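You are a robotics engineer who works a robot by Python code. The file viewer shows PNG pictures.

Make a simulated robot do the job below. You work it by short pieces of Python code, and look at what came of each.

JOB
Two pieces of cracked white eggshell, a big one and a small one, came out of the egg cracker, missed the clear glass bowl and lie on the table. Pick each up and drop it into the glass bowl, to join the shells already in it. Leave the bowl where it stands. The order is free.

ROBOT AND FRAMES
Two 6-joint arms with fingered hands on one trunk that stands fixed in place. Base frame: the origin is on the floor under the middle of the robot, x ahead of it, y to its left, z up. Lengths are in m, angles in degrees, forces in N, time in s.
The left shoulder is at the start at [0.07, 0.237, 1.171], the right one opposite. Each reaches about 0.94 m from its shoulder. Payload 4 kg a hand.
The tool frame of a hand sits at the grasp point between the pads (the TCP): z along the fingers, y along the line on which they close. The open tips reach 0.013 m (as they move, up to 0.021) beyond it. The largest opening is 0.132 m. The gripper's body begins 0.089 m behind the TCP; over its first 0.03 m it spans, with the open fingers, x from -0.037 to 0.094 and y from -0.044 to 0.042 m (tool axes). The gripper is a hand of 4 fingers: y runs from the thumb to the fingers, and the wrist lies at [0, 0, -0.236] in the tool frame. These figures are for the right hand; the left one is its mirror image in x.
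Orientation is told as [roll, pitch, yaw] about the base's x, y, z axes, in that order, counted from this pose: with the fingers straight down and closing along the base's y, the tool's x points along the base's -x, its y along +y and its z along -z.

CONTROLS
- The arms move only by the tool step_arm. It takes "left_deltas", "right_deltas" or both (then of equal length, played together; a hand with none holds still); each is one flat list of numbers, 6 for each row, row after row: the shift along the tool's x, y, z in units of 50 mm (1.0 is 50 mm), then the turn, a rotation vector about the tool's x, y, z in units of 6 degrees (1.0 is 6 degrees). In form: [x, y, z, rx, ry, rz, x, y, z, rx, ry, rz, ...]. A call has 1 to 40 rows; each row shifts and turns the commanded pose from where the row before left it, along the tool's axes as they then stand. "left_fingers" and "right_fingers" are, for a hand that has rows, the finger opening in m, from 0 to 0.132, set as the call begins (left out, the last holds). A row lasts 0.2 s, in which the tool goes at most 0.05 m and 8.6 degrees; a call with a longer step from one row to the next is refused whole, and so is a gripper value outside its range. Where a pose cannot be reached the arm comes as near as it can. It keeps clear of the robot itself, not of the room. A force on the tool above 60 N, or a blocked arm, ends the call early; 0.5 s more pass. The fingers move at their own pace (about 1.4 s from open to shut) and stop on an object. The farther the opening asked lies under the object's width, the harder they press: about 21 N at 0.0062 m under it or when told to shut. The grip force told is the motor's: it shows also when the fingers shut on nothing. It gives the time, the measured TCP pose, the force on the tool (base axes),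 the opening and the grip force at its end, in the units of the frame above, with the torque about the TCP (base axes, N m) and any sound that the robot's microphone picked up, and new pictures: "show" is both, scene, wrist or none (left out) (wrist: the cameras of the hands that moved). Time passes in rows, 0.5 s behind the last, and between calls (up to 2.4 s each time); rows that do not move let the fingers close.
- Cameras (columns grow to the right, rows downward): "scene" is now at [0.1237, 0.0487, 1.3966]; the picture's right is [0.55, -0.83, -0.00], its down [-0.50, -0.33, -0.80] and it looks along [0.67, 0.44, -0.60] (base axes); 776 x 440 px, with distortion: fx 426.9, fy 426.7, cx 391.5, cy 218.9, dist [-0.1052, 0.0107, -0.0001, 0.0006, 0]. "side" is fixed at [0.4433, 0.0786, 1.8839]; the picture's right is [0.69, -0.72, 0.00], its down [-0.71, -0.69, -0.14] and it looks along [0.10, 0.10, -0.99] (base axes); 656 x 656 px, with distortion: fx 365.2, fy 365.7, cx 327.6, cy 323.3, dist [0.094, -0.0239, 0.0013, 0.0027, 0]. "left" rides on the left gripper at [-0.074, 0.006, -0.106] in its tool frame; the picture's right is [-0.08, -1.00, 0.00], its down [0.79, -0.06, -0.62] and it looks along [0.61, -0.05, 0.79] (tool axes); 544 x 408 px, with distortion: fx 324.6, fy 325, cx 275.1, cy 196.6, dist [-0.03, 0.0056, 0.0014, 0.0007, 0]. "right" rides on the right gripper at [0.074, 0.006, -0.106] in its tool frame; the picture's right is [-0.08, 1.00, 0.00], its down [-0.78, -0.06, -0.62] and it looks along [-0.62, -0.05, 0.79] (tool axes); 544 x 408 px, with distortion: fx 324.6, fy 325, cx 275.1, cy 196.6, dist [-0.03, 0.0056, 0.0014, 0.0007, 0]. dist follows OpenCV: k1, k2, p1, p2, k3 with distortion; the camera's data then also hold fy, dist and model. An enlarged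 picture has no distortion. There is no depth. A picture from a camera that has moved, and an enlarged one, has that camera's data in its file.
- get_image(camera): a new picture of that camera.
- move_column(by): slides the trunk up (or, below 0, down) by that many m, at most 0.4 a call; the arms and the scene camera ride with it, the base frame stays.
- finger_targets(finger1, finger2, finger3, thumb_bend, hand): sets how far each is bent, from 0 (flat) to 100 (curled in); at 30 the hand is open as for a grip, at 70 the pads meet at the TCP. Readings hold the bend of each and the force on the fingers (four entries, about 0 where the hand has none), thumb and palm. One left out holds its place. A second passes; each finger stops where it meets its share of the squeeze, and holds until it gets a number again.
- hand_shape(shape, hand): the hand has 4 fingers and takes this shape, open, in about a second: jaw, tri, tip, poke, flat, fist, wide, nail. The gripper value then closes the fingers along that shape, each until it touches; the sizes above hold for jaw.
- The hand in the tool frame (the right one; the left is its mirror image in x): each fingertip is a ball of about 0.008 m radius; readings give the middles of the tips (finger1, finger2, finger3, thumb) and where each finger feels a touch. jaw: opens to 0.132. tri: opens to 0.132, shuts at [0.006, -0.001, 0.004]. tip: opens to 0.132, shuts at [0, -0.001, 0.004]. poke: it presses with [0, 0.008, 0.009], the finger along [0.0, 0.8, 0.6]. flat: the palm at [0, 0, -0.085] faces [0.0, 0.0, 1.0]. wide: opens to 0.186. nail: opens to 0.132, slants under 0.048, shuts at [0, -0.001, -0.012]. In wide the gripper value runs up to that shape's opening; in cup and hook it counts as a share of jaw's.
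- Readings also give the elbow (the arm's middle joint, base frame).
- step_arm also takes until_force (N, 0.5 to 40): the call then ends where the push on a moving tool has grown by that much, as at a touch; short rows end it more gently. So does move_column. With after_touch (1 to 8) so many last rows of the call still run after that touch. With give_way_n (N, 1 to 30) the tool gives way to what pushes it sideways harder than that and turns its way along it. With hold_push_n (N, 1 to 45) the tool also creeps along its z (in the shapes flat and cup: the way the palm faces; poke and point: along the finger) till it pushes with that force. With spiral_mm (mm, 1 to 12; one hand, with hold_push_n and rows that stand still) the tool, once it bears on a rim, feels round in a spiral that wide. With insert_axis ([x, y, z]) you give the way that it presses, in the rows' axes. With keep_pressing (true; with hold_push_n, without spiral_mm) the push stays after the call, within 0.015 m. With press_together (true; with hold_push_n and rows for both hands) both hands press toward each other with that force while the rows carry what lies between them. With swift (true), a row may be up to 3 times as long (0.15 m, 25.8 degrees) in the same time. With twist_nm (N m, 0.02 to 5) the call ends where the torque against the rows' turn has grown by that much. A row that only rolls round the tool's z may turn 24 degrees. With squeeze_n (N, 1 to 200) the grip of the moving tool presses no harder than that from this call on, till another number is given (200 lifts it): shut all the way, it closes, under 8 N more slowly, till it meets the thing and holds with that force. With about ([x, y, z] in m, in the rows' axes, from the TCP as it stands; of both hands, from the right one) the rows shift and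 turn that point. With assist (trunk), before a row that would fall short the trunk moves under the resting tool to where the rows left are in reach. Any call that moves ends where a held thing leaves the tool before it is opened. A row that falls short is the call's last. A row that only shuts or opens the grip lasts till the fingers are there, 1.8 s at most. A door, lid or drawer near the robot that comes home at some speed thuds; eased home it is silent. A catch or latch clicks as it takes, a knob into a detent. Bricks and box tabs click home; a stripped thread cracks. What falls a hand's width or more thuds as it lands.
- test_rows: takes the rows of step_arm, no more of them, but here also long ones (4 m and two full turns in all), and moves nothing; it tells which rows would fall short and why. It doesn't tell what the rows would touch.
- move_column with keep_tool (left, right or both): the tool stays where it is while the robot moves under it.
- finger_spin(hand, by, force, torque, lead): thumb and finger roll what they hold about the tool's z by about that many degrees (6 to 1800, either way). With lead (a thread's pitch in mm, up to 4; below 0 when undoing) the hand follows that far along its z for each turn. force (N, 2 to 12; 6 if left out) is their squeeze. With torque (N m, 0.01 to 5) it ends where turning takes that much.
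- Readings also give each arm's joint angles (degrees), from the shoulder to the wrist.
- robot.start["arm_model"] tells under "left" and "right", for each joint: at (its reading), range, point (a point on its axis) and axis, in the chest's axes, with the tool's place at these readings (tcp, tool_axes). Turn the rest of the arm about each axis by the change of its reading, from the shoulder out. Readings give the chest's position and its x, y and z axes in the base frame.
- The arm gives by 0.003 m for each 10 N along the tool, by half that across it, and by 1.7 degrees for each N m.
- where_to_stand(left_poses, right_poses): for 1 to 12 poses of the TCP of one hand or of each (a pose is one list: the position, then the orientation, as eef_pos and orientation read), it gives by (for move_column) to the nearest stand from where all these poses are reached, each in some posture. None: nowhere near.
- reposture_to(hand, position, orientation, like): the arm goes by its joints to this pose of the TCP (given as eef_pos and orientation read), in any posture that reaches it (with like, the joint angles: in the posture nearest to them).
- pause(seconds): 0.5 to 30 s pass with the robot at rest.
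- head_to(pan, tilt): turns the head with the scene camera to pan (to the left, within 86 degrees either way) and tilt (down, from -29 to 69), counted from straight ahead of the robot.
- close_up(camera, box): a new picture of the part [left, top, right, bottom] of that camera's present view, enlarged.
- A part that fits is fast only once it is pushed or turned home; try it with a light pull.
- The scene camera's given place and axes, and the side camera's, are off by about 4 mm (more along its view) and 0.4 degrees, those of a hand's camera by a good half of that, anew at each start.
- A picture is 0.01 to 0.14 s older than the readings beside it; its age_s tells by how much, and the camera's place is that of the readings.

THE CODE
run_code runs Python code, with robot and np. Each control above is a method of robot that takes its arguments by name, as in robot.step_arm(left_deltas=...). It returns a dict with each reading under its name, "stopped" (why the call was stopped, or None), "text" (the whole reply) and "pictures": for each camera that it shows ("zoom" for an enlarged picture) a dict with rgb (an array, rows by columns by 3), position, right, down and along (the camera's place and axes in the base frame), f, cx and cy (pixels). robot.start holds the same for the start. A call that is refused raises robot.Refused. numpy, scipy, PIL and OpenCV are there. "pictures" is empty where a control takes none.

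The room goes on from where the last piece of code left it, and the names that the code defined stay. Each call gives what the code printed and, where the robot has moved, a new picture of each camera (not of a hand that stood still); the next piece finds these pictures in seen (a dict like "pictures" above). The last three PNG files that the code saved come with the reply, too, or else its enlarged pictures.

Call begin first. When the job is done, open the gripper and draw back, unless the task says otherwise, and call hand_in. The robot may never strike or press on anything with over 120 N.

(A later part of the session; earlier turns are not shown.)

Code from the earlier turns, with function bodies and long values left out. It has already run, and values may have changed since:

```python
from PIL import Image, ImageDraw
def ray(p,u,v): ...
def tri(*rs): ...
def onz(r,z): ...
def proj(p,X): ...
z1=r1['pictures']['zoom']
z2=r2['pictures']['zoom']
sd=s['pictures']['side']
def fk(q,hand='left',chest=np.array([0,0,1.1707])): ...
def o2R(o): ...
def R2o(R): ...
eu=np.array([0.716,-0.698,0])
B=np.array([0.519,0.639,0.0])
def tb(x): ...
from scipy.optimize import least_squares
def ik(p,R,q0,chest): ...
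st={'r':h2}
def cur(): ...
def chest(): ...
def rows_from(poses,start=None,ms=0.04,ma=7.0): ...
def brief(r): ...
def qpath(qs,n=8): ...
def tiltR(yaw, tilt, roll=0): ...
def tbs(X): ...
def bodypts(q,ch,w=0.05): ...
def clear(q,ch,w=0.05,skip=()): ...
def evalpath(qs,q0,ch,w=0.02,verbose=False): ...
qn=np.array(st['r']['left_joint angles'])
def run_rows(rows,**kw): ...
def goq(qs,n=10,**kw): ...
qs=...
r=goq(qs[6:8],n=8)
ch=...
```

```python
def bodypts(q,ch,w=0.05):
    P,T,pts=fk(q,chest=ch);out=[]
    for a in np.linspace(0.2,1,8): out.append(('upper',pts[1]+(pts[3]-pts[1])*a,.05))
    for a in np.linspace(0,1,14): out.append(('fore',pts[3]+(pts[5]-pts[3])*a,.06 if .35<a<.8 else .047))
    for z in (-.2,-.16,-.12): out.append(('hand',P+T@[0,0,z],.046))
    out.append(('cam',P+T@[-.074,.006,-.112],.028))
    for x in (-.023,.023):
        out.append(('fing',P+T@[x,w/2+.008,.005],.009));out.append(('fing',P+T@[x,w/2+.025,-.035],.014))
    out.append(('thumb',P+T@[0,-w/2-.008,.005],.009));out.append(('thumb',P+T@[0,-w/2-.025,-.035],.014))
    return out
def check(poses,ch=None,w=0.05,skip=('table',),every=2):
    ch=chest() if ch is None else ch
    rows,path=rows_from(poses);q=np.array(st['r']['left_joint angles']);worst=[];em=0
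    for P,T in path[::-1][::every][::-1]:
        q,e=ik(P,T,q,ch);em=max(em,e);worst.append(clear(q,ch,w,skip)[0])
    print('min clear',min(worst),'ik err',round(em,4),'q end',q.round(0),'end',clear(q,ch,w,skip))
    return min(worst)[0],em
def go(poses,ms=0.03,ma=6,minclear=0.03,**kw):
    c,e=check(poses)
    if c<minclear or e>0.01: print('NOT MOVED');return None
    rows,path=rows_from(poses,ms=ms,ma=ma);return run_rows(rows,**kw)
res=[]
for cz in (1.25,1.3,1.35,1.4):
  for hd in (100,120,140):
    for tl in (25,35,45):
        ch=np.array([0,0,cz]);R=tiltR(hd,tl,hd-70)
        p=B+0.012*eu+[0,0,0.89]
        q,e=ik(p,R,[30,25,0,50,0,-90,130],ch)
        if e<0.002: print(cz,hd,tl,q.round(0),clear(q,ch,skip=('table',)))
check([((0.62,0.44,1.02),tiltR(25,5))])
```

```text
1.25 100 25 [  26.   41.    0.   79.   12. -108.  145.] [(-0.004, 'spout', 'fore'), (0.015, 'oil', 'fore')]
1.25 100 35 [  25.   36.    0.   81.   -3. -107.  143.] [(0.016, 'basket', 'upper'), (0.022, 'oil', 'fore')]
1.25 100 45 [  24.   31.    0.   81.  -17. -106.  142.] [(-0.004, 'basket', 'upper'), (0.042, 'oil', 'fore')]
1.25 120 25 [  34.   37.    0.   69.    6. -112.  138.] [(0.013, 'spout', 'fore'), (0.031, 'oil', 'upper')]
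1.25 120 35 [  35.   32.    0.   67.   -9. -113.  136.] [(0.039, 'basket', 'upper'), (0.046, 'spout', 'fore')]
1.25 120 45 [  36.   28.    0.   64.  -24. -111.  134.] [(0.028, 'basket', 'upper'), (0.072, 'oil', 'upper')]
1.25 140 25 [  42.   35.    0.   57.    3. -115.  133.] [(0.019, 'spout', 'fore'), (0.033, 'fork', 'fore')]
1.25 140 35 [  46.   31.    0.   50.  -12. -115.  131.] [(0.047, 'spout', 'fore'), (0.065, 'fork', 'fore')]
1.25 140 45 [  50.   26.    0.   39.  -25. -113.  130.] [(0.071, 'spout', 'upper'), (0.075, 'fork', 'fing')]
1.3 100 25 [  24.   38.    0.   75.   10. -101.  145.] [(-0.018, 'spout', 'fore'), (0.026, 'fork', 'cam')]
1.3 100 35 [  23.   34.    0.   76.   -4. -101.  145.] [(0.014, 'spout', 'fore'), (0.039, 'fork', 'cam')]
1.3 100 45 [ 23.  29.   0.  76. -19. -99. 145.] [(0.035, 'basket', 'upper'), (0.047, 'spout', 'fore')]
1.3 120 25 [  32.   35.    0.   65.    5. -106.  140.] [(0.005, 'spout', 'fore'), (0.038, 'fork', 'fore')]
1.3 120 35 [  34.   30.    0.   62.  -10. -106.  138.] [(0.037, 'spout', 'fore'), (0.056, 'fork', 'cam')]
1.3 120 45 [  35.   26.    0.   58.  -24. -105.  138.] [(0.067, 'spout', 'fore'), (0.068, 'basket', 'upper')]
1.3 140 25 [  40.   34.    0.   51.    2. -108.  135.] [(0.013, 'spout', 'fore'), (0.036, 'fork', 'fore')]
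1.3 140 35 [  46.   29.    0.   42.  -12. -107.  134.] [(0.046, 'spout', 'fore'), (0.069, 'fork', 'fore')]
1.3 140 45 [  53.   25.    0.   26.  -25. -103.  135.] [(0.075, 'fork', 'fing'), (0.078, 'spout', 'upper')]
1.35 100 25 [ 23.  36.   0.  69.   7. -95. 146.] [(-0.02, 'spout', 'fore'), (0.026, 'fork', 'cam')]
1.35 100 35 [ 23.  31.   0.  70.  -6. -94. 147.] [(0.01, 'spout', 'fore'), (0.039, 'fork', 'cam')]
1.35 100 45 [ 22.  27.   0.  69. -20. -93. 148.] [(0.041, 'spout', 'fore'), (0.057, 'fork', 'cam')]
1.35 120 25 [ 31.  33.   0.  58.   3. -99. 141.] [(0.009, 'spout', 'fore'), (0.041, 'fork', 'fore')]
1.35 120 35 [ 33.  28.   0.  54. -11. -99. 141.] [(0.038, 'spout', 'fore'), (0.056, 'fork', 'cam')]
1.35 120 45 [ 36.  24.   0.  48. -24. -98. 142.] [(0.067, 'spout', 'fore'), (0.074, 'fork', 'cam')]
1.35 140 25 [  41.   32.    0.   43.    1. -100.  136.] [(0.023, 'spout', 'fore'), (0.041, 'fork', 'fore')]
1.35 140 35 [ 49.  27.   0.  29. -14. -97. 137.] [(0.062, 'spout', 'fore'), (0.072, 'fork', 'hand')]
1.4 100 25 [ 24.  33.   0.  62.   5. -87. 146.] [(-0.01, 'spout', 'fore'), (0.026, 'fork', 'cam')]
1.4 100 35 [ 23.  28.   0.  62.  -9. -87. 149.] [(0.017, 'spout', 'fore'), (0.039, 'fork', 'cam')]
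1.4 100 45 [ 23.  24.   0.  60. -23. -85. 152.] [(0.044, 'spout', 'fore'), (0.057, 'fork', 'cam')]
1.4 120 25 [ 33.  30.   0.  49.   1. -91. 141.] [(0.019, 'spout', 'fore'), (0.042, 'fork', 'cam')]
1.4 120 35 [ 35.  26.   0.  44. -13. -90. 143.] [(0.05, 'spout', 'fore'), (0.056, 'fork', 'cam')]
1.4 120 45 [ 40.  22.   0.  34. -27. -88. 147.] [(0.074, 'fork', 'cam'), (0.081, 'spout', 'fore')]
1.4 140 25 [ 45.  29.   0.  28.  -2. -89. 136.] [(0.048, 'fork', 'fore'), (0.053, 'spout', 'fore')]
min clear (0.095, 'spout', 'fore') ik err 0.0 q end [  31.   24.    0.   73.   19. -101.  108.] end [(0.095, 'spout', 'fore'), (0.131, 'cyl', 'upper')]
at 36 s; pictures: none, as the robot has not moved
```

```python
r=go([((0.635,0.445,1.02),tiltR(25,5))],left_fingers=0.08)
print(clear(np.array(r['left_joint angles']),chest()-[0,0,0.10],skip=('table',)))
r=robot.move_column(by=-0.10);brief(r)
```

```text
min clear (0.097, 'spout', 'fore') ik err 0.0 q end [  35.   23.    0.   69.   18. -100.  106.] end [(0.102, 'spout', 'fore'), (0.139, 'cyl', 'upper')]
stopped None t 38.1 pos [0.6364, 0.4455, 1.0186] ori [0.3, -4.9, 24.9] F [-0.7, 0.2, -0.3] w 0.0786 g 0.1
  q [34.8, 22.7, 0.0, 68.2, 17.4, -99.7, 106.1] elbow [0.2842, 0.3745, 1.1975] chest [0.0005, 0.0008, 1.4525] ff [0.1, 0.0, 0.0, 0.1, 0.1, 0.0]
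[(0.082, 'spout', 'fore'), (0.111, 'basket', 'upper')]
stopped None t 39.8 pos [0.6359, 0.4459, 0.9226] ori [0.2, -5.1, 24.9] F [0.3, 0.7, 0.0] w 0.0786 g 0.0
  q [34.8, 22.8, 0.0, 68.3, 17.4, -99.6, 106.1] elbow [0.2871, 0.373, 1.1005] chest [-0.0003, 0.0008, 1.3538] ff [0.0, 0.0, 0.1, 0.0, 0.1, 0.1]
at 40 s; pictures: scene, right, left, side
```

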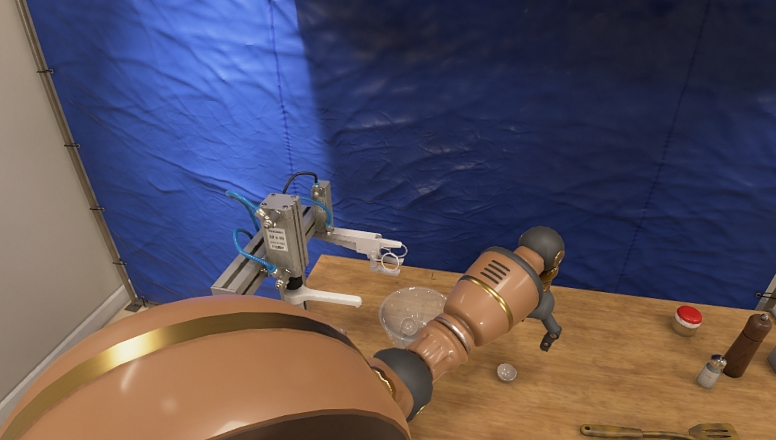

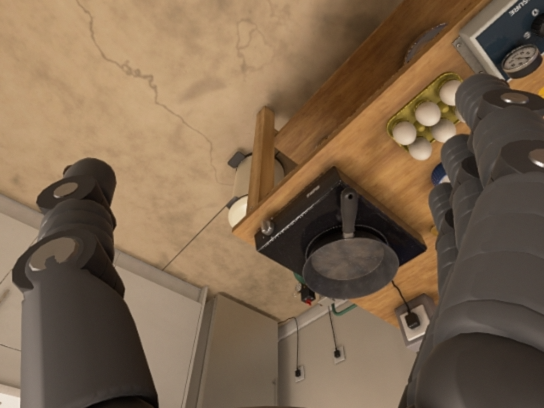

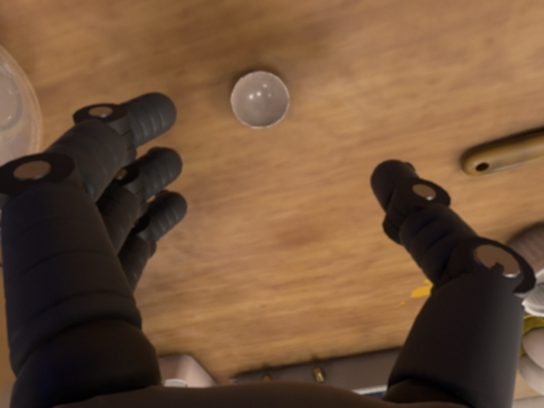

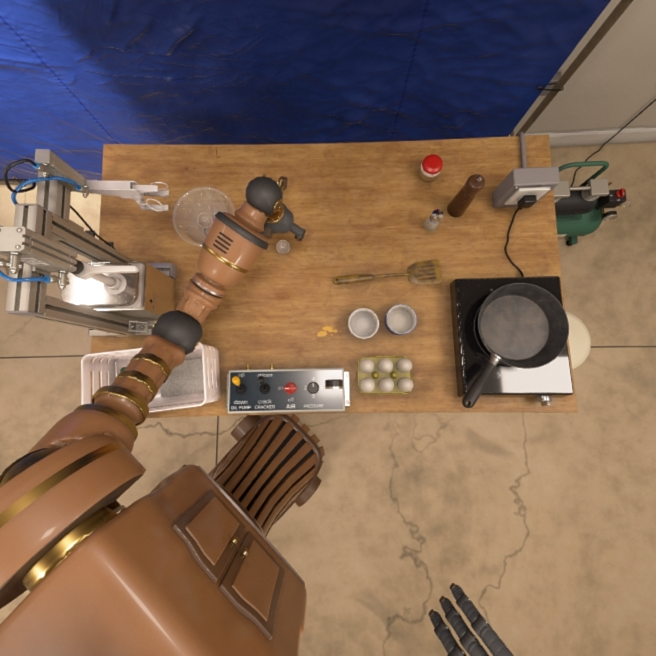

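```python
L1=seen['left']
zl=robot.close_up(camera='left',box=[210,60,310,135])['pictures']['zoom']
Image.fromarray(zl['rgb']).save('zl.png')
ra=ray(L1,260,99.5)
print(tri(ra,ray(z1,648,334),ray(z2,502,453)))
for z in (.815,.82,.825): print(onz(ra,z))
print(st['r']['left_fingertips'])
r=go([((0.635,0.36,0.90),tiltR(25,0)),((0.635,0.36,0.83),tiltR(25,0))])
L2=robot.get_image(camera='left')['pictures']['left']
rows,_=rows_from([((0.635,0.36,0.80),tiltR(25,0))],ms=0.002)
r=robot.step_arm(left_deltas=rows,until_force=2.5);brief(r);print(r['text'])
```

```text
(array([0.6298, 0.4505, 0.8064]), [0.0035745126227908247, 0.0031814714817060153, 0.0050693317655095])
[0.6326 0.4549 0.815 ]
[0.634  0.4554 0.82  ]
[0.6353 0.4559 0.825 ]
[[-0.0232, 0.0477, 0.005], [0.0006, 0.0475, 0.0055], [0.0229, 0.0482, 0.005], [0.0002, -0.0486, 0.0042]]
min clear (0.099, 'basket', 'upper') ik err 0.0 q end [ 35.  12.   0.  57.  10. -92. 108.] end [(0.099, 'basket', 'upper'), (0.106, 'panel', 'upper')]
stopped None t 41.5 pos [0.6346, 0.3576, 0.8274] ori [-0.3, 0.2, 24.9] F [-0.1, 0.6, -0.2] w 0.0786 g 0.1
  q [34.7, 12.4, 0.0, 56.7, 10.3, -92.0, 108.2] elbow [0.2944, 0.3098, 1.0792] chest [0.0017, -0.0006, 1.3527] ff [0.0, 0.1, 0.0, 0.1, 0.0, 0.1]
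stopped None t 44.7 pos [0.6371, 0.3608, 0.8002] ori [-0.3, 0.1, 24.9] F [-0.6, 0.3, -0.9] w 0.0786 g 0.0
  q [35.7, 12.0, 0.0, 50.4, 9.9, -86.7, 107.3] elbow [0.3015, 0.3112, 1.0853] chest [0.0014, -0.0005, 1.3527] ff [0.1, 0.0, 0.1, 0.0, 0.0, 0.0]
clock: 44.7
left_eef_pos: [0.6371, 0.3608, 0.8002]
left_orientation: [-0.3, 0.1, 24.9]
left_ft_force: [-0.6, 0.3, -0.9]
left_wrist_torque: [-0.03, -0.03, 0.03]
left_width: 0.0786
left_grasp_force: 0.0
left_shape: jaw
left_bend: [46.0, 46.0, 46.0, 47.0]
left_finger forces: [0.1, 0.0, 0.1, 0.0, 0.0, 0.0]
left_fingertips: [[-0.0232, 0.0477, 0.005], [0.0006, 0.0475, 0.0055], [0.0229, 0.0482, 0.005], [0.0002, -0.0486, 0.0042]]
left_joint angles: [35.7, 12.0, 0.0, 50.4, 9.9, -86.7, 107.3]
left_elbow: [0.3015, 0.3112, 1.0853]
right_eef_pos: [0.3307, -0.3313, 1.2931]
right_orientation: [0.1, 0.0, -0.1]
right_ft_force: [-1.0, 0.0, 0.1]
right_wrist_torque: [0.0, 0.03, 0.02]
right_width: 0.1318
right_grasp_force: 0.1
right_shape: jaw
right_bend: [30.0, 30.0, 30.0, 30.0]
right_finger forces: [0.0, 0.0, 0.1, 0.1, 0.0, 0.0]
right_fingertips: [[0.0231, 0.0743, 0.0058], [-0.0005, 0.0744, 0.0053], [-0.0239, 0.0738, 0.0051], [0.0003, -0.0752, 0.0042]]
right_joint angles: [14.7, 137.9, 0.0, 134.5, 136.8, -71.1, -60.3]
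right_elbow: [0.034, -0.4761, 1.6182]
left joints allow a turn about the tool's z of: [280.0, -60.0]
trunk travel left (down, up): [-0.836, 0.104]
chest position: [0.0014, -0.0005, 1.3527]
chest axes: [[1.0, 0.0, -0.0003], [0.0, 1.0, 0.0], [0.0003, 0.0, 1.0]]
head pan, tilt: [58.0, 32.0]
at 45 s; pictures: scene, left, side, zl.png
```

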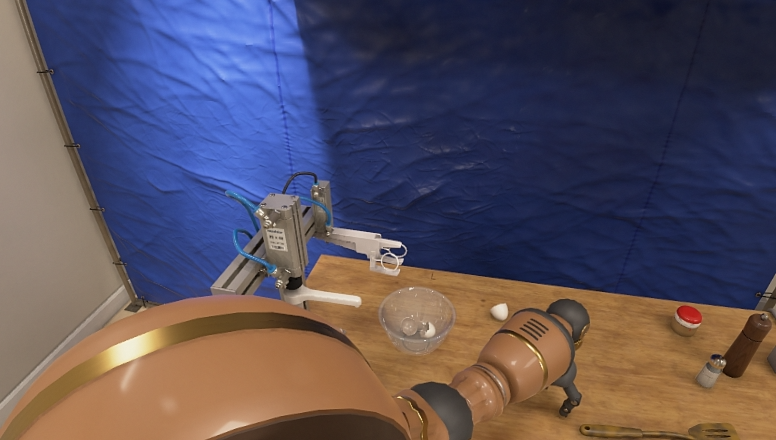

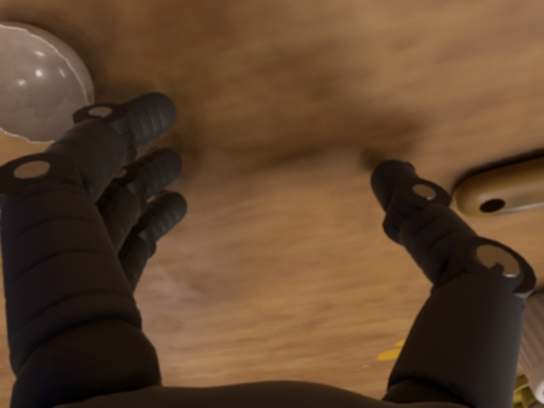

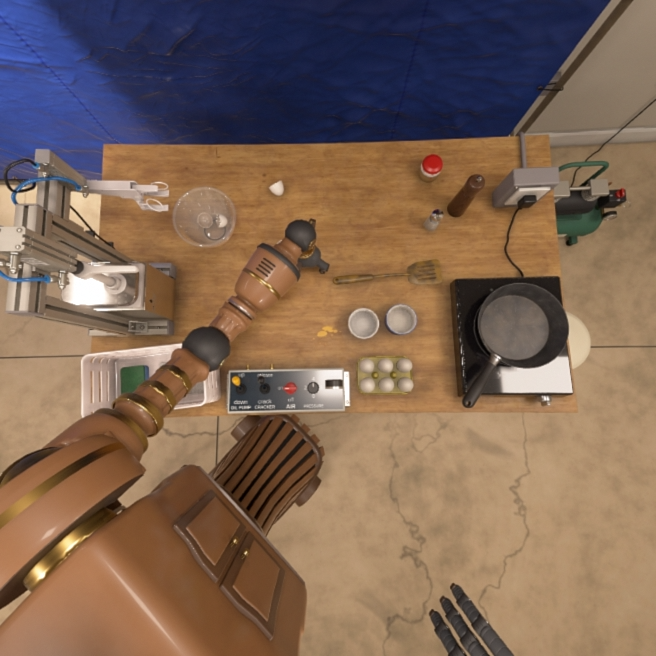

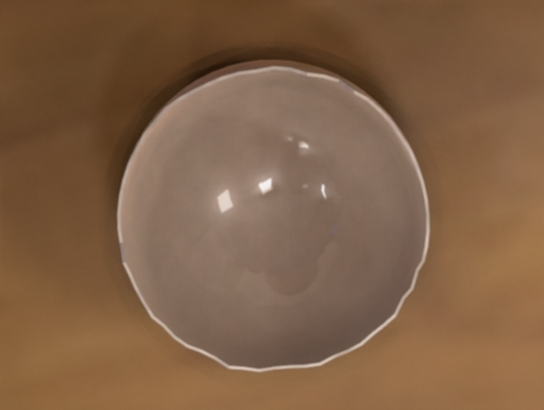

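```python
L3=seen['left']
p,R=cur()
rows,_=rows_from([(p-[0,0,0.025],R)],ms=0.0012)
r=robot.step_arm(left_deltas=rows,until_force=2.5);brief(r)
r=robot.pause(seconds=0.6);brief(r)
```

```text
stopped stopped in row 7 (left hand): the force on the tool changed by as much as was asked; the commanded pose now lies on the row's line, as far along as the tool got t 46.7 pos [0.6346, 0.3603, 0.7945] ori [0.1, -0.1, 25.0] F [0.4, 0.5, 1.2] w 0.0787 g 0.0
  q [35.8, 11.8, 0.0, 49.2, 9.5, -85.6, 107.3] elbow [0.3004, 0.3093, 1.0867] chest [0.0013, -0.0006, 1.3526] ff [0.2, 0.3, 0.4, 0.0, 0.1, 0.1]
  ! left_touch: [-, -, [0.0243, 0.0494, 0.0142], -]
stopped None t 47.3 pos [0.6346, 0.3602, 0.7945] ori [0.1, -0.1, 25.0] F [0.0, 0.2, 0.3] w 0.0787 g 0.0
  q [35.8, 11.8, 0.0, 49.2, 9.5, -85.6, 107.3] elbow [0.3004, 0.3093, 1.0867] chest [0.0013, -0.0006, 1.3527] ff [0.1, 0.3, 0.4, 0.0, 0.1, 0.1]
  ! left_touch: [-, [0.0016, 0.0503, 0.0143], [0.0243, 0.0502, 0.0136], -]
at 47 s; pictures: scene, left, side
```

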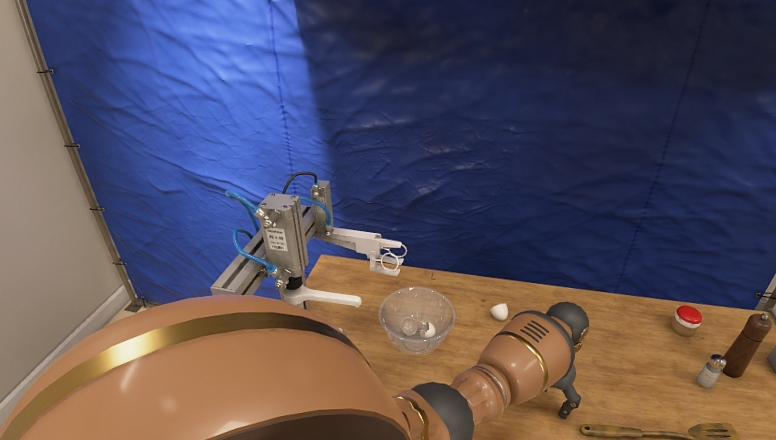

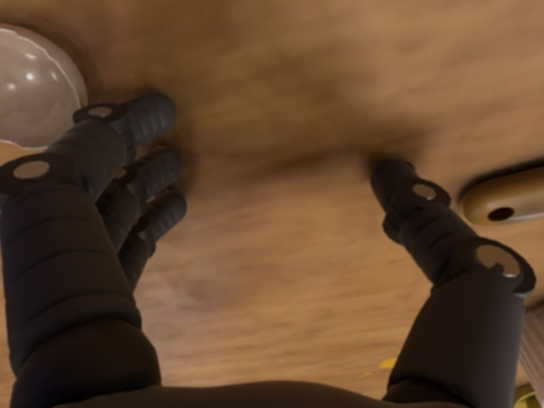

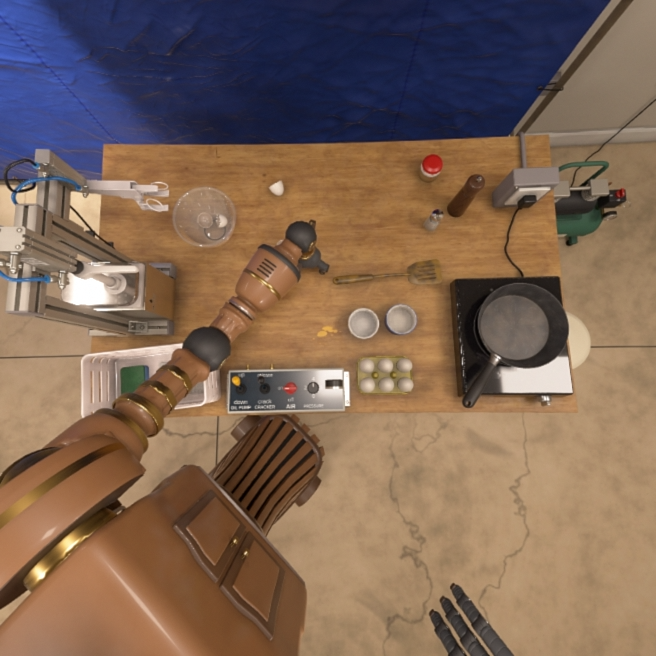

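```python
ZT=0.7805
p,R=cur()
r=go([(p+[0,0,0.07],tiltR(25,0)),((0.63,0.453,0.86),tiltR(25,0))],ms=0.02)
L4=robot.get_image(camera='left')['pictures']['left']
Image.fromarray(L2['rgb']).resize((1088,816)).save('L2.png')
Image.fromarray(L4['rgb']).resize((1088,816)).save('L4.png')
```

```text
min clear (0.087, 'spout', 'fore') ik err 0.0 q end [ 37.  22.   0.  54.  17. -93. 102.] end [(0.087, 'spout', 'fore'), (0.12, 'basket', 'upper')]
stopped None t 49.5 pos [0.6314, 0.4526, 0.8593] ori [-0.2, 0.1, 24.9] F [-0.1, -0.7, -0.6] w 0.0787 g 0.0
  q [37.5, 21.7, 0.0, 53.5, 17.1, -92.9, 102.3] elbow [0.2986, 0.3701, 1.1078] chest [0.0014, -0.0003, 1.3527] ff [0.0, 0.0, 0.0, 0.1, 0.0, 0.0]
at 49 s; pictures: scene, left, side, L2.png, L4.png
```

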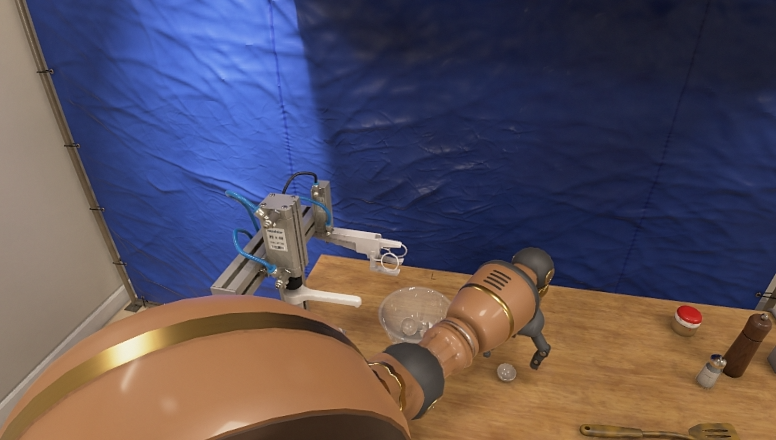

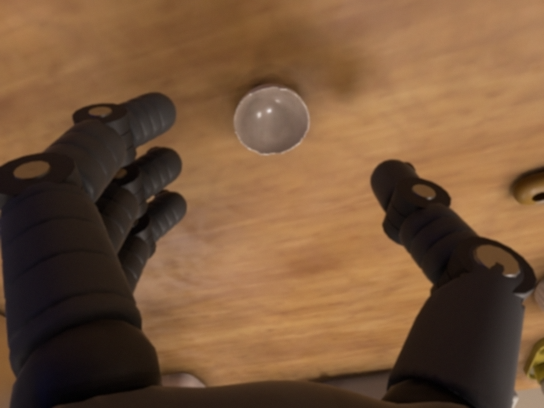

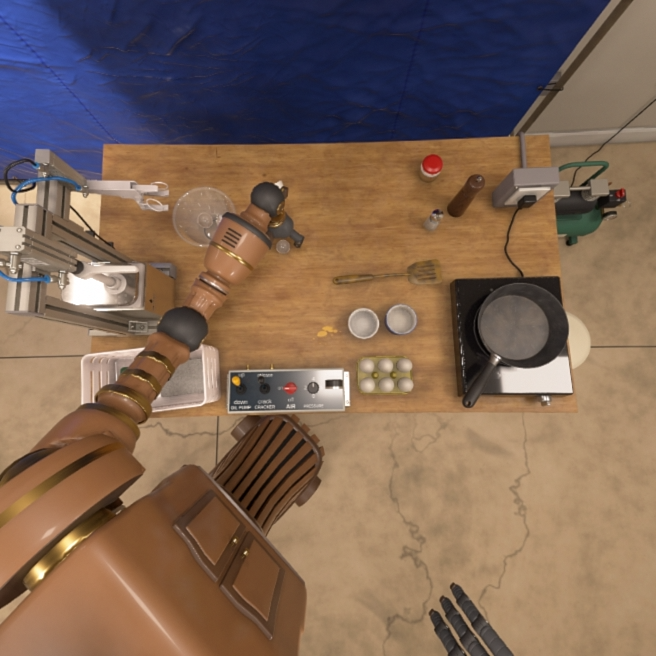

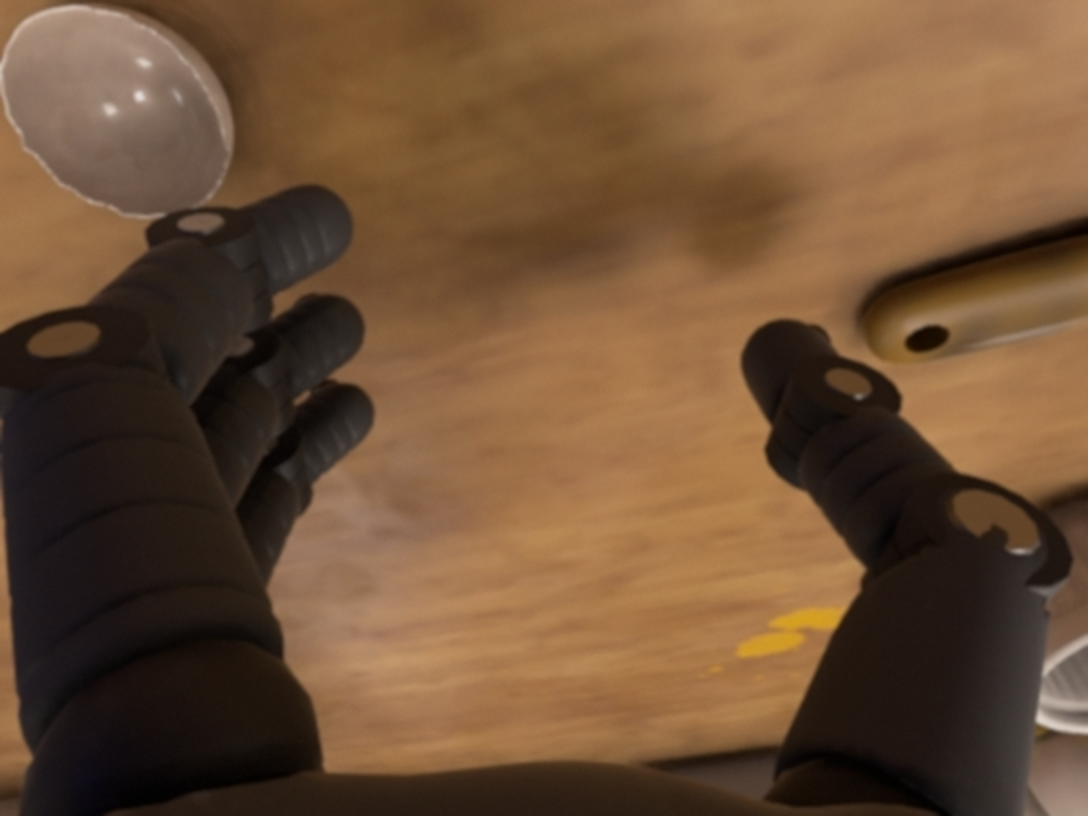

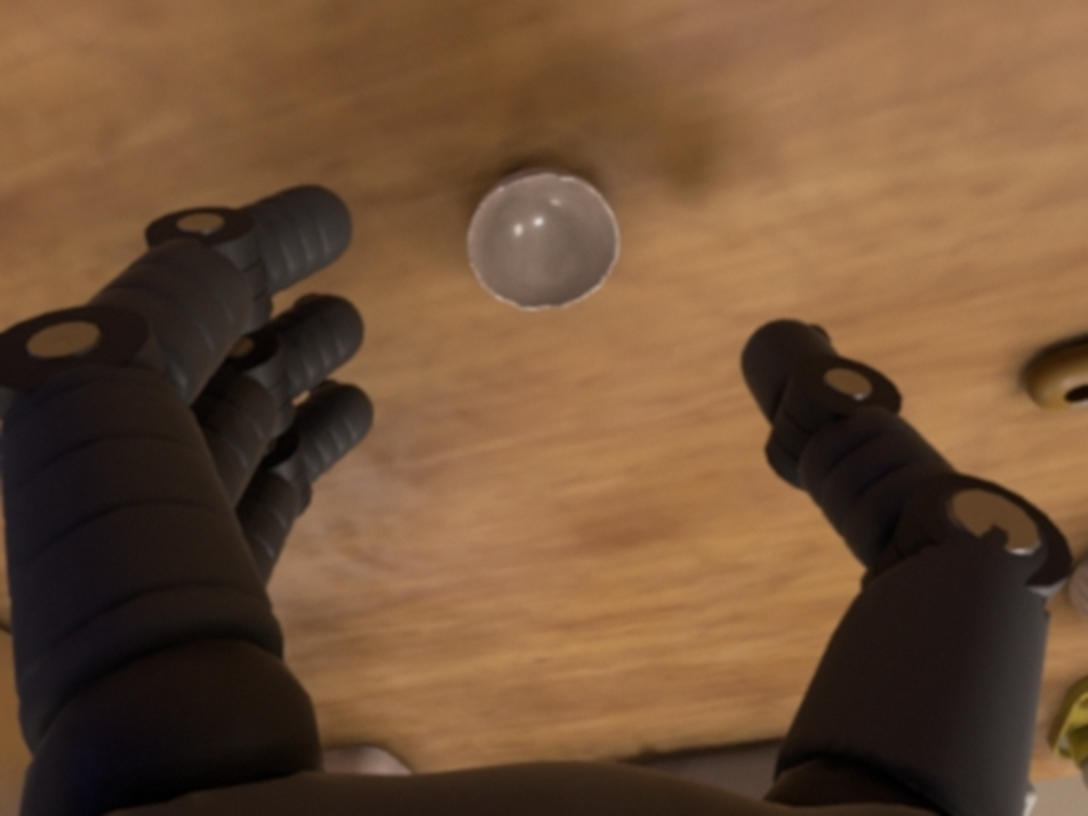

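```python
obs=[(L2,np.array([(72,6),(130,17),(190,62),(227,130),(218,182),(190,205),(140,216),(95,203),(55,178),(20,135),(2,80),(22,25)])/2-.25),
(L4,np.array([(545,173),(590,185),(619,240),(600,285),(545,308),(495,297),(469,245),(490,195)])/2-.25),
(zl,np.array([(275,68),(380,110),(428,220),(395,315),(260,370),(160,325),(120,215),(165,107)]))]
def f(x):
    out=[]
    for p,uv in obs:
        for u,v in uv:
            X=onz(ray(p,u,v),x[2]);out.append(np.hypot(*(X[:2]-x[:2]))-x[3])
    return out
o=least_squares(f,[.63,.45,.8,.021]);print(o.x,np.std(o.fun))
p,R=cur();tips=np.array(st['r']['left_fingertips'])
print(proj(L4,p+tips@R.T)*2)
```

```text
[0.6263 0.4527 0.7983 0.0207] 0.0006020051821093656
[[302.9232 221.0548]
 [322.0727 331.1178]
 [331.6332 416.5994]
 [788.367  364.6211]]
at 49 s; pictures: none, as the robot has not moved
```

```python
S=np.array([0.6263,0.4527,0.7985])
Rg=tiltR(25,0)
r=go([(S+[0,0,0.03],Rg)],ms=0.01,left_fingers=0.064)
r=go([(S+[0,0,0.002],Rg)],ms=0.004,until_force=3)
```

```text
min clear (0.09, 'spout', 'fore') ik err 0.0 q end [ 37.  21.   0.  50.  17. -88. 102.] end [(0.09, 'spout', 'fore'), (0.116, 'basket', 'upper')]
stopped None t 50.7 pos [0.6257, 0.4545, 0.8285] ori [-0.1, 0.1, 24.9] F [0.4, 0.7, 0.1] w 0.0619 g 0.1
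  q [37.0, 21.1, 0.0, 49.5, 16.7, -88.4, 101.5] elbow [0.2949, 0.363, 1.1076] chest [0.0015, -0.0004, 1.3527] ff [0.0, 0.0, 0.0, 0.0, 0.1, 0.0]
min clear (0.096, 'spout', 'fore') ik err 0.0 q end [ 38.  20.   0.  43.  16. -83. 100.] end [(0.096, 'spout', 'fore'), (0.12, 'basket', 'upper')]
stopped None t 52.9 pos [0.6263, 0.4536, 0.8001] ori [0.3, -0.4, 25.0] F [-0.1, -0.4, 0.6] w 0.0637 g 0.0
  q [38.1, 19.9, 0.0, 43.1, 15.4, -82.8, 100.5] elbow [0.3009, 0.3605, 1.1082] chest [0.0014, -0.0005, 1.3527] ff [0.0, 0.1, 0.1, 0.1, 0.1, 0.0]
at 53 s; pictures: scene, left, side
```

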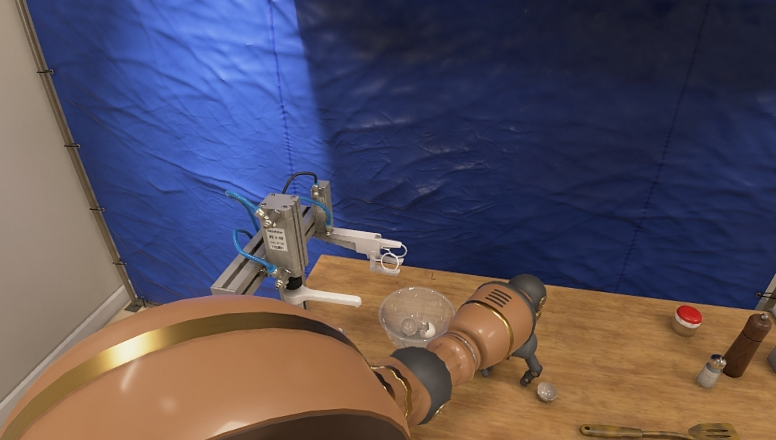

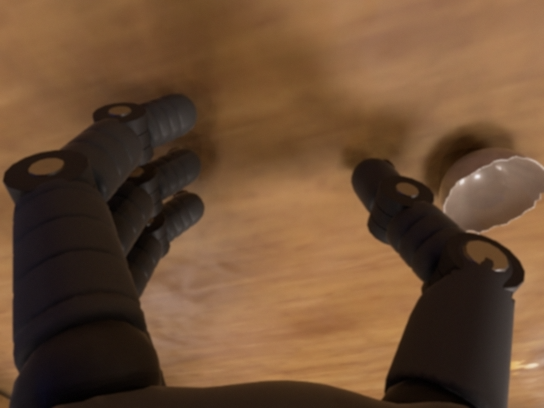

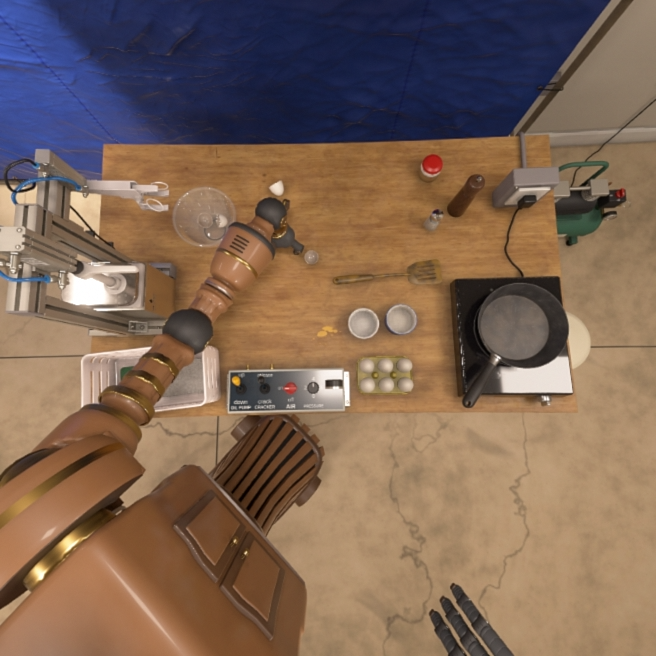

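```python
print(st['r']['text'])
La=seen['left']
r=robot.pause(seconds=2);brief(r)
Lb=robot.get_image(camera='left')['pictures']['left']
r=robot.pause(seconds=1)
Lc=robot.get_image(camera='left')['pictures']['left']
Image.fromarray(np.hstack([x['rgb'][100:280,380:544] for x in (La,Lb,Lc)])).resize((164*3*2,360)).save('cmp.png')
```

```text
clock: 52.9
left_eef_pos: [0.6263, 0.4536, 0.8001]
left_orientation: [0.3, -0.4, 25.0]
left_ft_force: [-0.1, -0.4, 0.6]
left_wrist_torque: [0.0, 0.01, 0.01]
left_width: 0.0637
left_grasp_force: 0.0
left_shape: jaw
left_bend: [50.0, 51.0, 51.0, 51.0]
left_finger forces: [0.0, 0.1, 0.1, 0.1, 0.1, 0.0]
left_fingertips: [[-0.0238, 0.0409, 0.0053], [-0.0001, 0.0399, 0.0051], [0.0227, 0.0403, 0.0056], [0.0, -0.0411, 0.0039]]
left_joint angles: [38.1, 19.9, 0.0, 43.1, 15.4, -82.8, 100.5]
left_elbow: [0.3009, 0.3605, 1.1082]
right_eef_pos: [0.3307, -0.3313, 1.2931]
right_orientation: [0.1, 0.0, -0.1]
right_ft_force: [-0.3, 0.1, 0.6]
right_wrist_torque: [0.0, -0.01, 0.01]
right_width: 0.1318
right_grasp_force: 0.1
right_shape: jaw
right_bend: [30.0, 30.0, 30.0, 30.0]
right_finger forces: [0.0, 0.0, 0.0, 0.1, 0.1, 0.1]
right_fingertips: [[0.0231, 0.0743, 0.0058], [-0.0005, 0.0744, 0.0053], [-0.0239, 0.0738, 0.0051], [0.0003, -0.0752, 0.0042]]
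right_joint angles: [14.7, 137.9, 0.0, 134.5, 136.8, -71.1, -60.3]
right_elbow: [0.034, -0.4761, 1.6182]
left joints allow a turn about the tool's z of: [270.0, -70.0]
trunk travel left (down, up): [-0.836, 0.104]
chest position: [0.0014, -0.0005, 1.3527]
chest axes: [[1.0, 0.0, -0.0003], [0.0, 1.0, 0.0], [0.0003, 0.0, 1.0]]
head pan, tilt: [58.0, 32.0]
stopped None t 54.9 pos [0.6262, 0.4536, 0.8001] ori [0.3, -0.4, 25.0] F [-0.6, 0.0, 0.4] w 0.0637 g 0.0
  q [38.0, 19.9, 0.0, 43.2, 15.4, -82.9, 100.6] elbow [0.3009, 0.3605, 1.1082] chest [0.0014, -0.0005, 1.3527] ff [0.0, 0.1, 0.0, 0.0, 0.0, 0.1]
at 56 s; pictures: scene, side, cmp.png
```

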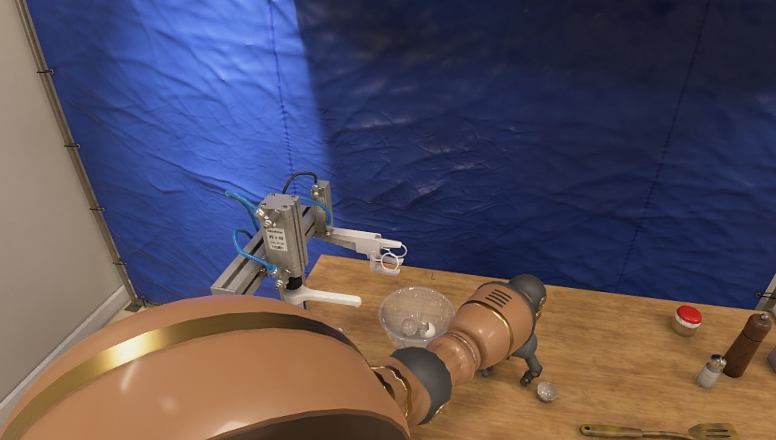

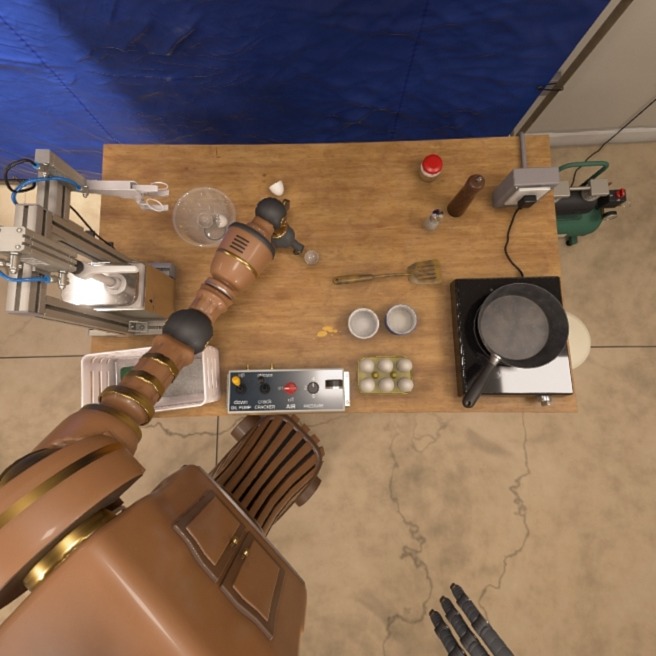

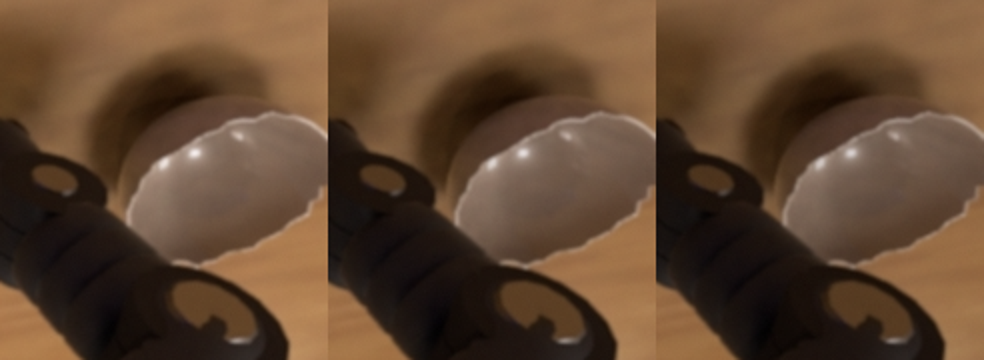

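```python
g=onz(ray(sd,311,257),0.798)-onz(ray(sd,282.5,246.5),0.798)+S;print(g)
p,R=cur()
r=go([(p+[0,0,0.065],Rg)],ms=0.012)
L5=robot.get_image(camera='left')['pictures']['left']
r=go([((g[0],g[1],0.865),Rg)],ms=0.02,left_fingers=0.075)
L6=robot.get_image(camera='left')['pictures']['left']
z6=robot.close_up(camera='left',box=[210,70,340,168])['pictures']['zoom']
Image.fromarray(L5['rgb']).resize((1088,816)).save('L5.png');Image.fromarray(z6['rgb']).save('z6.png')
```

```text
[0.6636 0.3664 0.7985]
min clear (0.084, 'spout', 'fore') ik err 0.0 q end [ 36.  22.   0.  56.  18. -95. 103.] end [(0.084, 'spout', 'fore'), (0.117, 'basket', 'upper')]
stopped None t 57.5 pos [0.6273, 0.4525, 0.8662] ori [0.1, 0.0, 25.1] F [-0.6, 0.6, -0.2] w 0.0637 g 0.1
  q [36.6, 22.1, 0.0, 56.1, 17.6, -94.5, 102.9] elbow [0.293, 0.3709, 1.1049] chest [0.0014, -0.0005, 1.3527] ff [0.0, 0.0, 0.1, 0.0, 0.0, 0.1]
min clear (0.107, 'spout', 'fore') ik err 0.0 q end [ 41.  13.   0.  52.  10. -94. 107.] end [(0.128, 'basket', 'upper'), (0.136, 'panel', 'upper')]
stopped None t 59.1 pos [0.6641, 0.3653, 0.8648] ori [0.0, 0.0, 25.0] F [-0.6, -0.7, 0.5] w 0.0742 g 0.0
  q [41.3, 12.5, 0.0, 51.6, 9.3, -93.4, 107.3] elbow [0.3245, 0.314, 1.1118] chest [0.0013, -0.0003, 1.3527] ff [0.0, 0.1, 0.1, 0.1, 0.0, 0.0]
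at 59 s; pictures: scene, left, side, L5.png, z6.png
```

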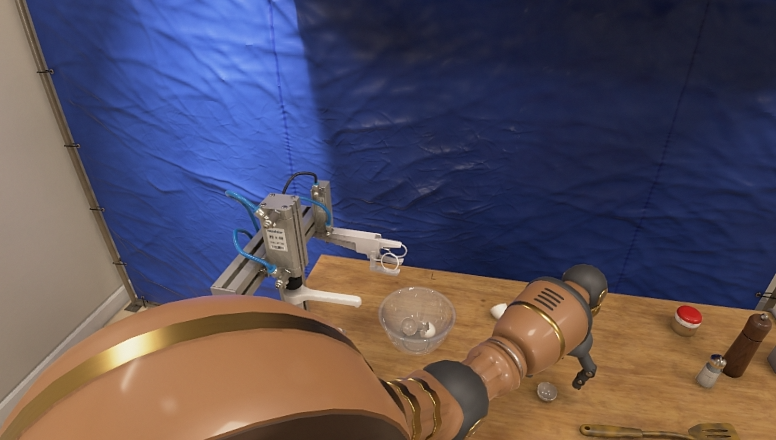

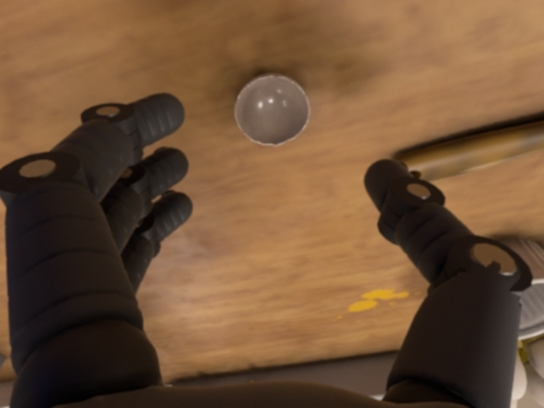

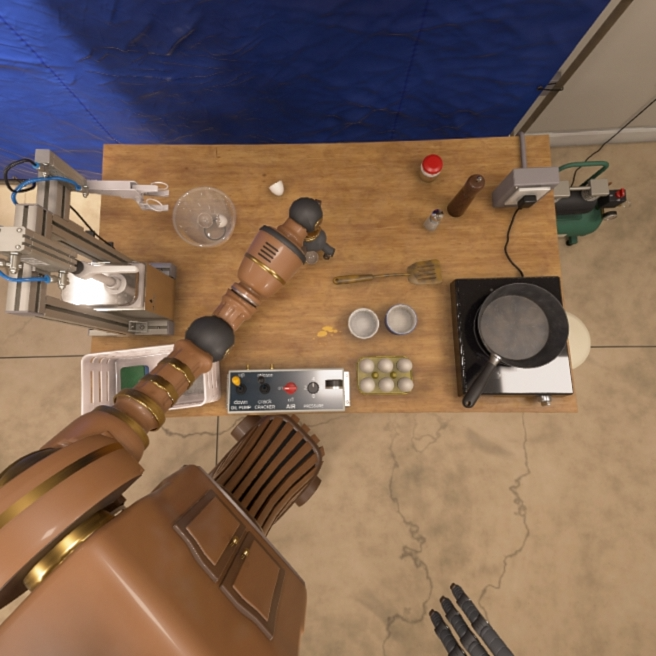

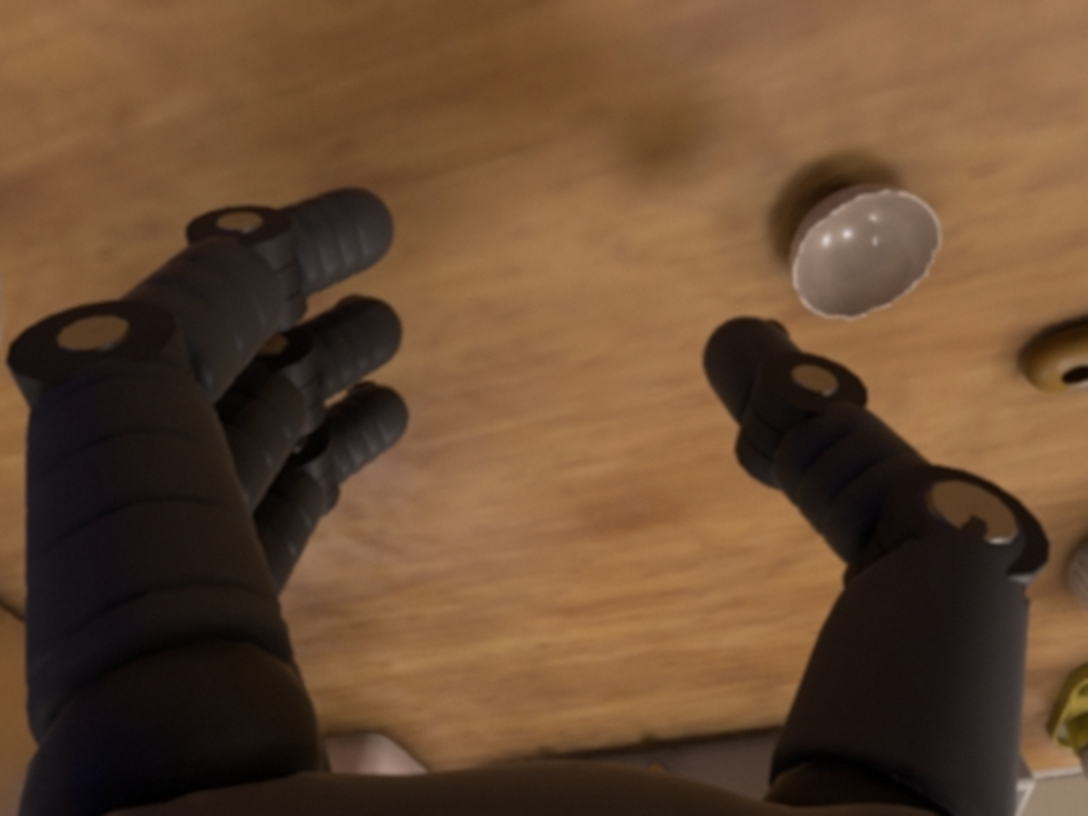

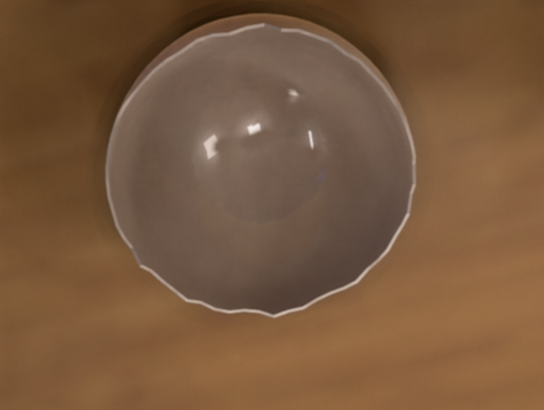

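```python
obs=[(L5,np.array([(880,189),(922,200),(940,238),(922,280),(880,306),(840,317),(803,300),(794,268),(815,225),(845,202)])/2-.25),
(z6,np.array([(265,25),(360,60),(414,165),(385,255),(275,315),(185,300),(125,240),(107,170),(165,62)]))]
o=least_squares(f,[.66,.36,.8,.021]);print(o.x,np.std(o.fun))
S=np.r_[o.x[:2],0.7985]
r=go([(S+[0,0,0.04],Rg)],ms=0.008)
a=robot.get_image(camera='left')['pictures']['left']
r=go([(S+[0,0,0.022],Rg)],ms=0.005)
Image.fromarray(a['rgb']).save('a.png')
```

```text
[0.6626 0.366  0.7957 0.0208] 0.0005295925454251465
min clear (0.129, 'basket', 'upper') ik err 0.0 q end [ 41.  12.   0.  47.   9. -89. 107.] end [(0.129, 'basket', 'upper'), (0.136, 'panel', 'upper')]
stopped None t 60.3 pos [0.6614, 0.3664, 0.8384] ori [0.0, 0.0, 25.0] F [-0.3, 0.2, -0.8] w 0.0742 g 0.1
  q [41.0, 12.2, 0.0, 47.5, 9.2, -89.2, 106.8] elbow [0.3232, 0.3133, 1.11] chest [0.0015, -0.0005, 1.3527] ff [0.0, 0.0, 0.0, 0.0, 0.0, 0.0]
min clear (0.133, 'basket', 'upper') ik err 0.0 q end [ 42.  12.   0.  43.   9. -86. 106.] end [(0.133, 'basket', 'upper'), (0.138, 'panel', 'upper')]
stopped None t 61.4 pos [0.6622, 0.3668, 0.8198] ori [0.0, 0.0, 25.0] F [0.6, 0.6, 0.8] w 0.0742 g 0.1
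  q [41.9, 11.9, 0.0, 43.1, 8.8, -85.7, 106.3] elbow [0.3267, 0.3111, 1.1128] chest [0.0015, -0.0006, 1.3527] ff [0.0, 0.1, 0.0, 0.0, 0.0, 0.1]
at 61 s; pictures: scene, left, side, a.png
```

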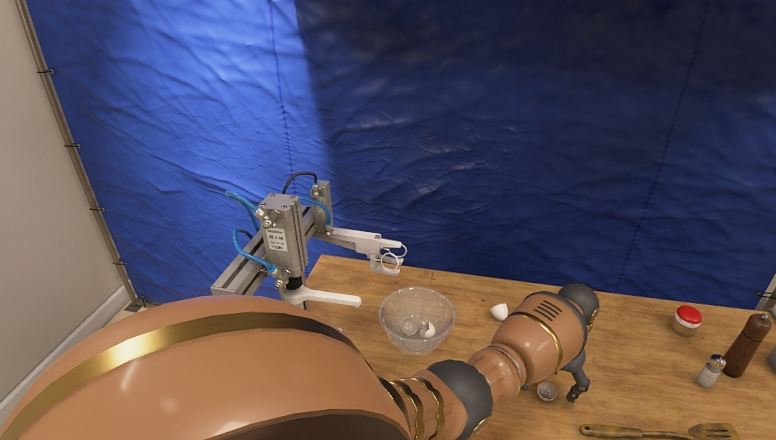

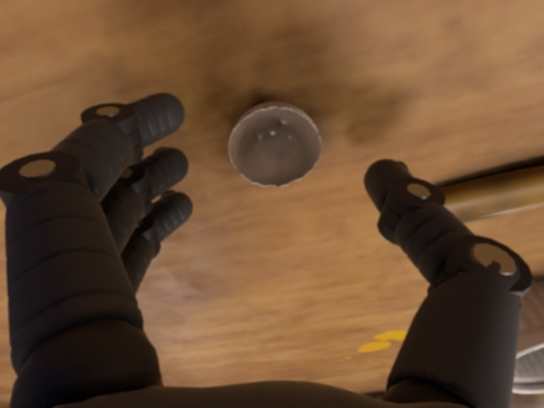

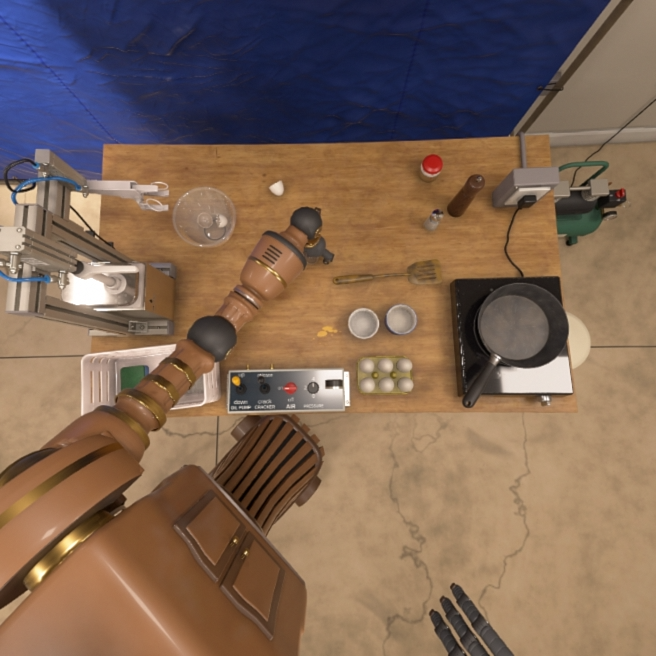

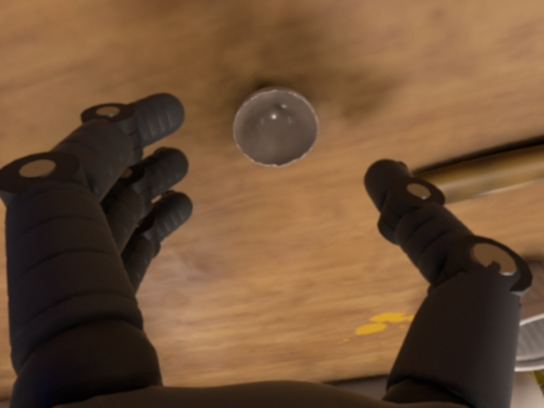

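```python
S[2]=0.7975
r=go([(S,Rg)],ms=0.003,until_force=3)
```

```text
min clear (0.141, 'basket', 'upper') ik err 0.0 q end [ 43.  11.   0.  36.   8. -81. 106.] end [(0.141, 'basket', 'upper'), (0.146, 'panel', 'upper')]
stopped None t 63.4 pos [0.6625, 0.3663, 0.7972] ori [0.0, 0.0, 25.0] F [-0.2, -0.4, 0.1] w 0.0742 g 0.0
  q [43.7, 11.4, 0.0, 36.2, 8.3, -80.5, 105.7] elbow [0.3339, 0.3099, 1.1217] chest [0.0015, -0.0005, 1.3527] ff [0.0, 0.0, 0.0, 0.0, 0.0, 0.0]
at 63 s; pictures: scene, left, side
```

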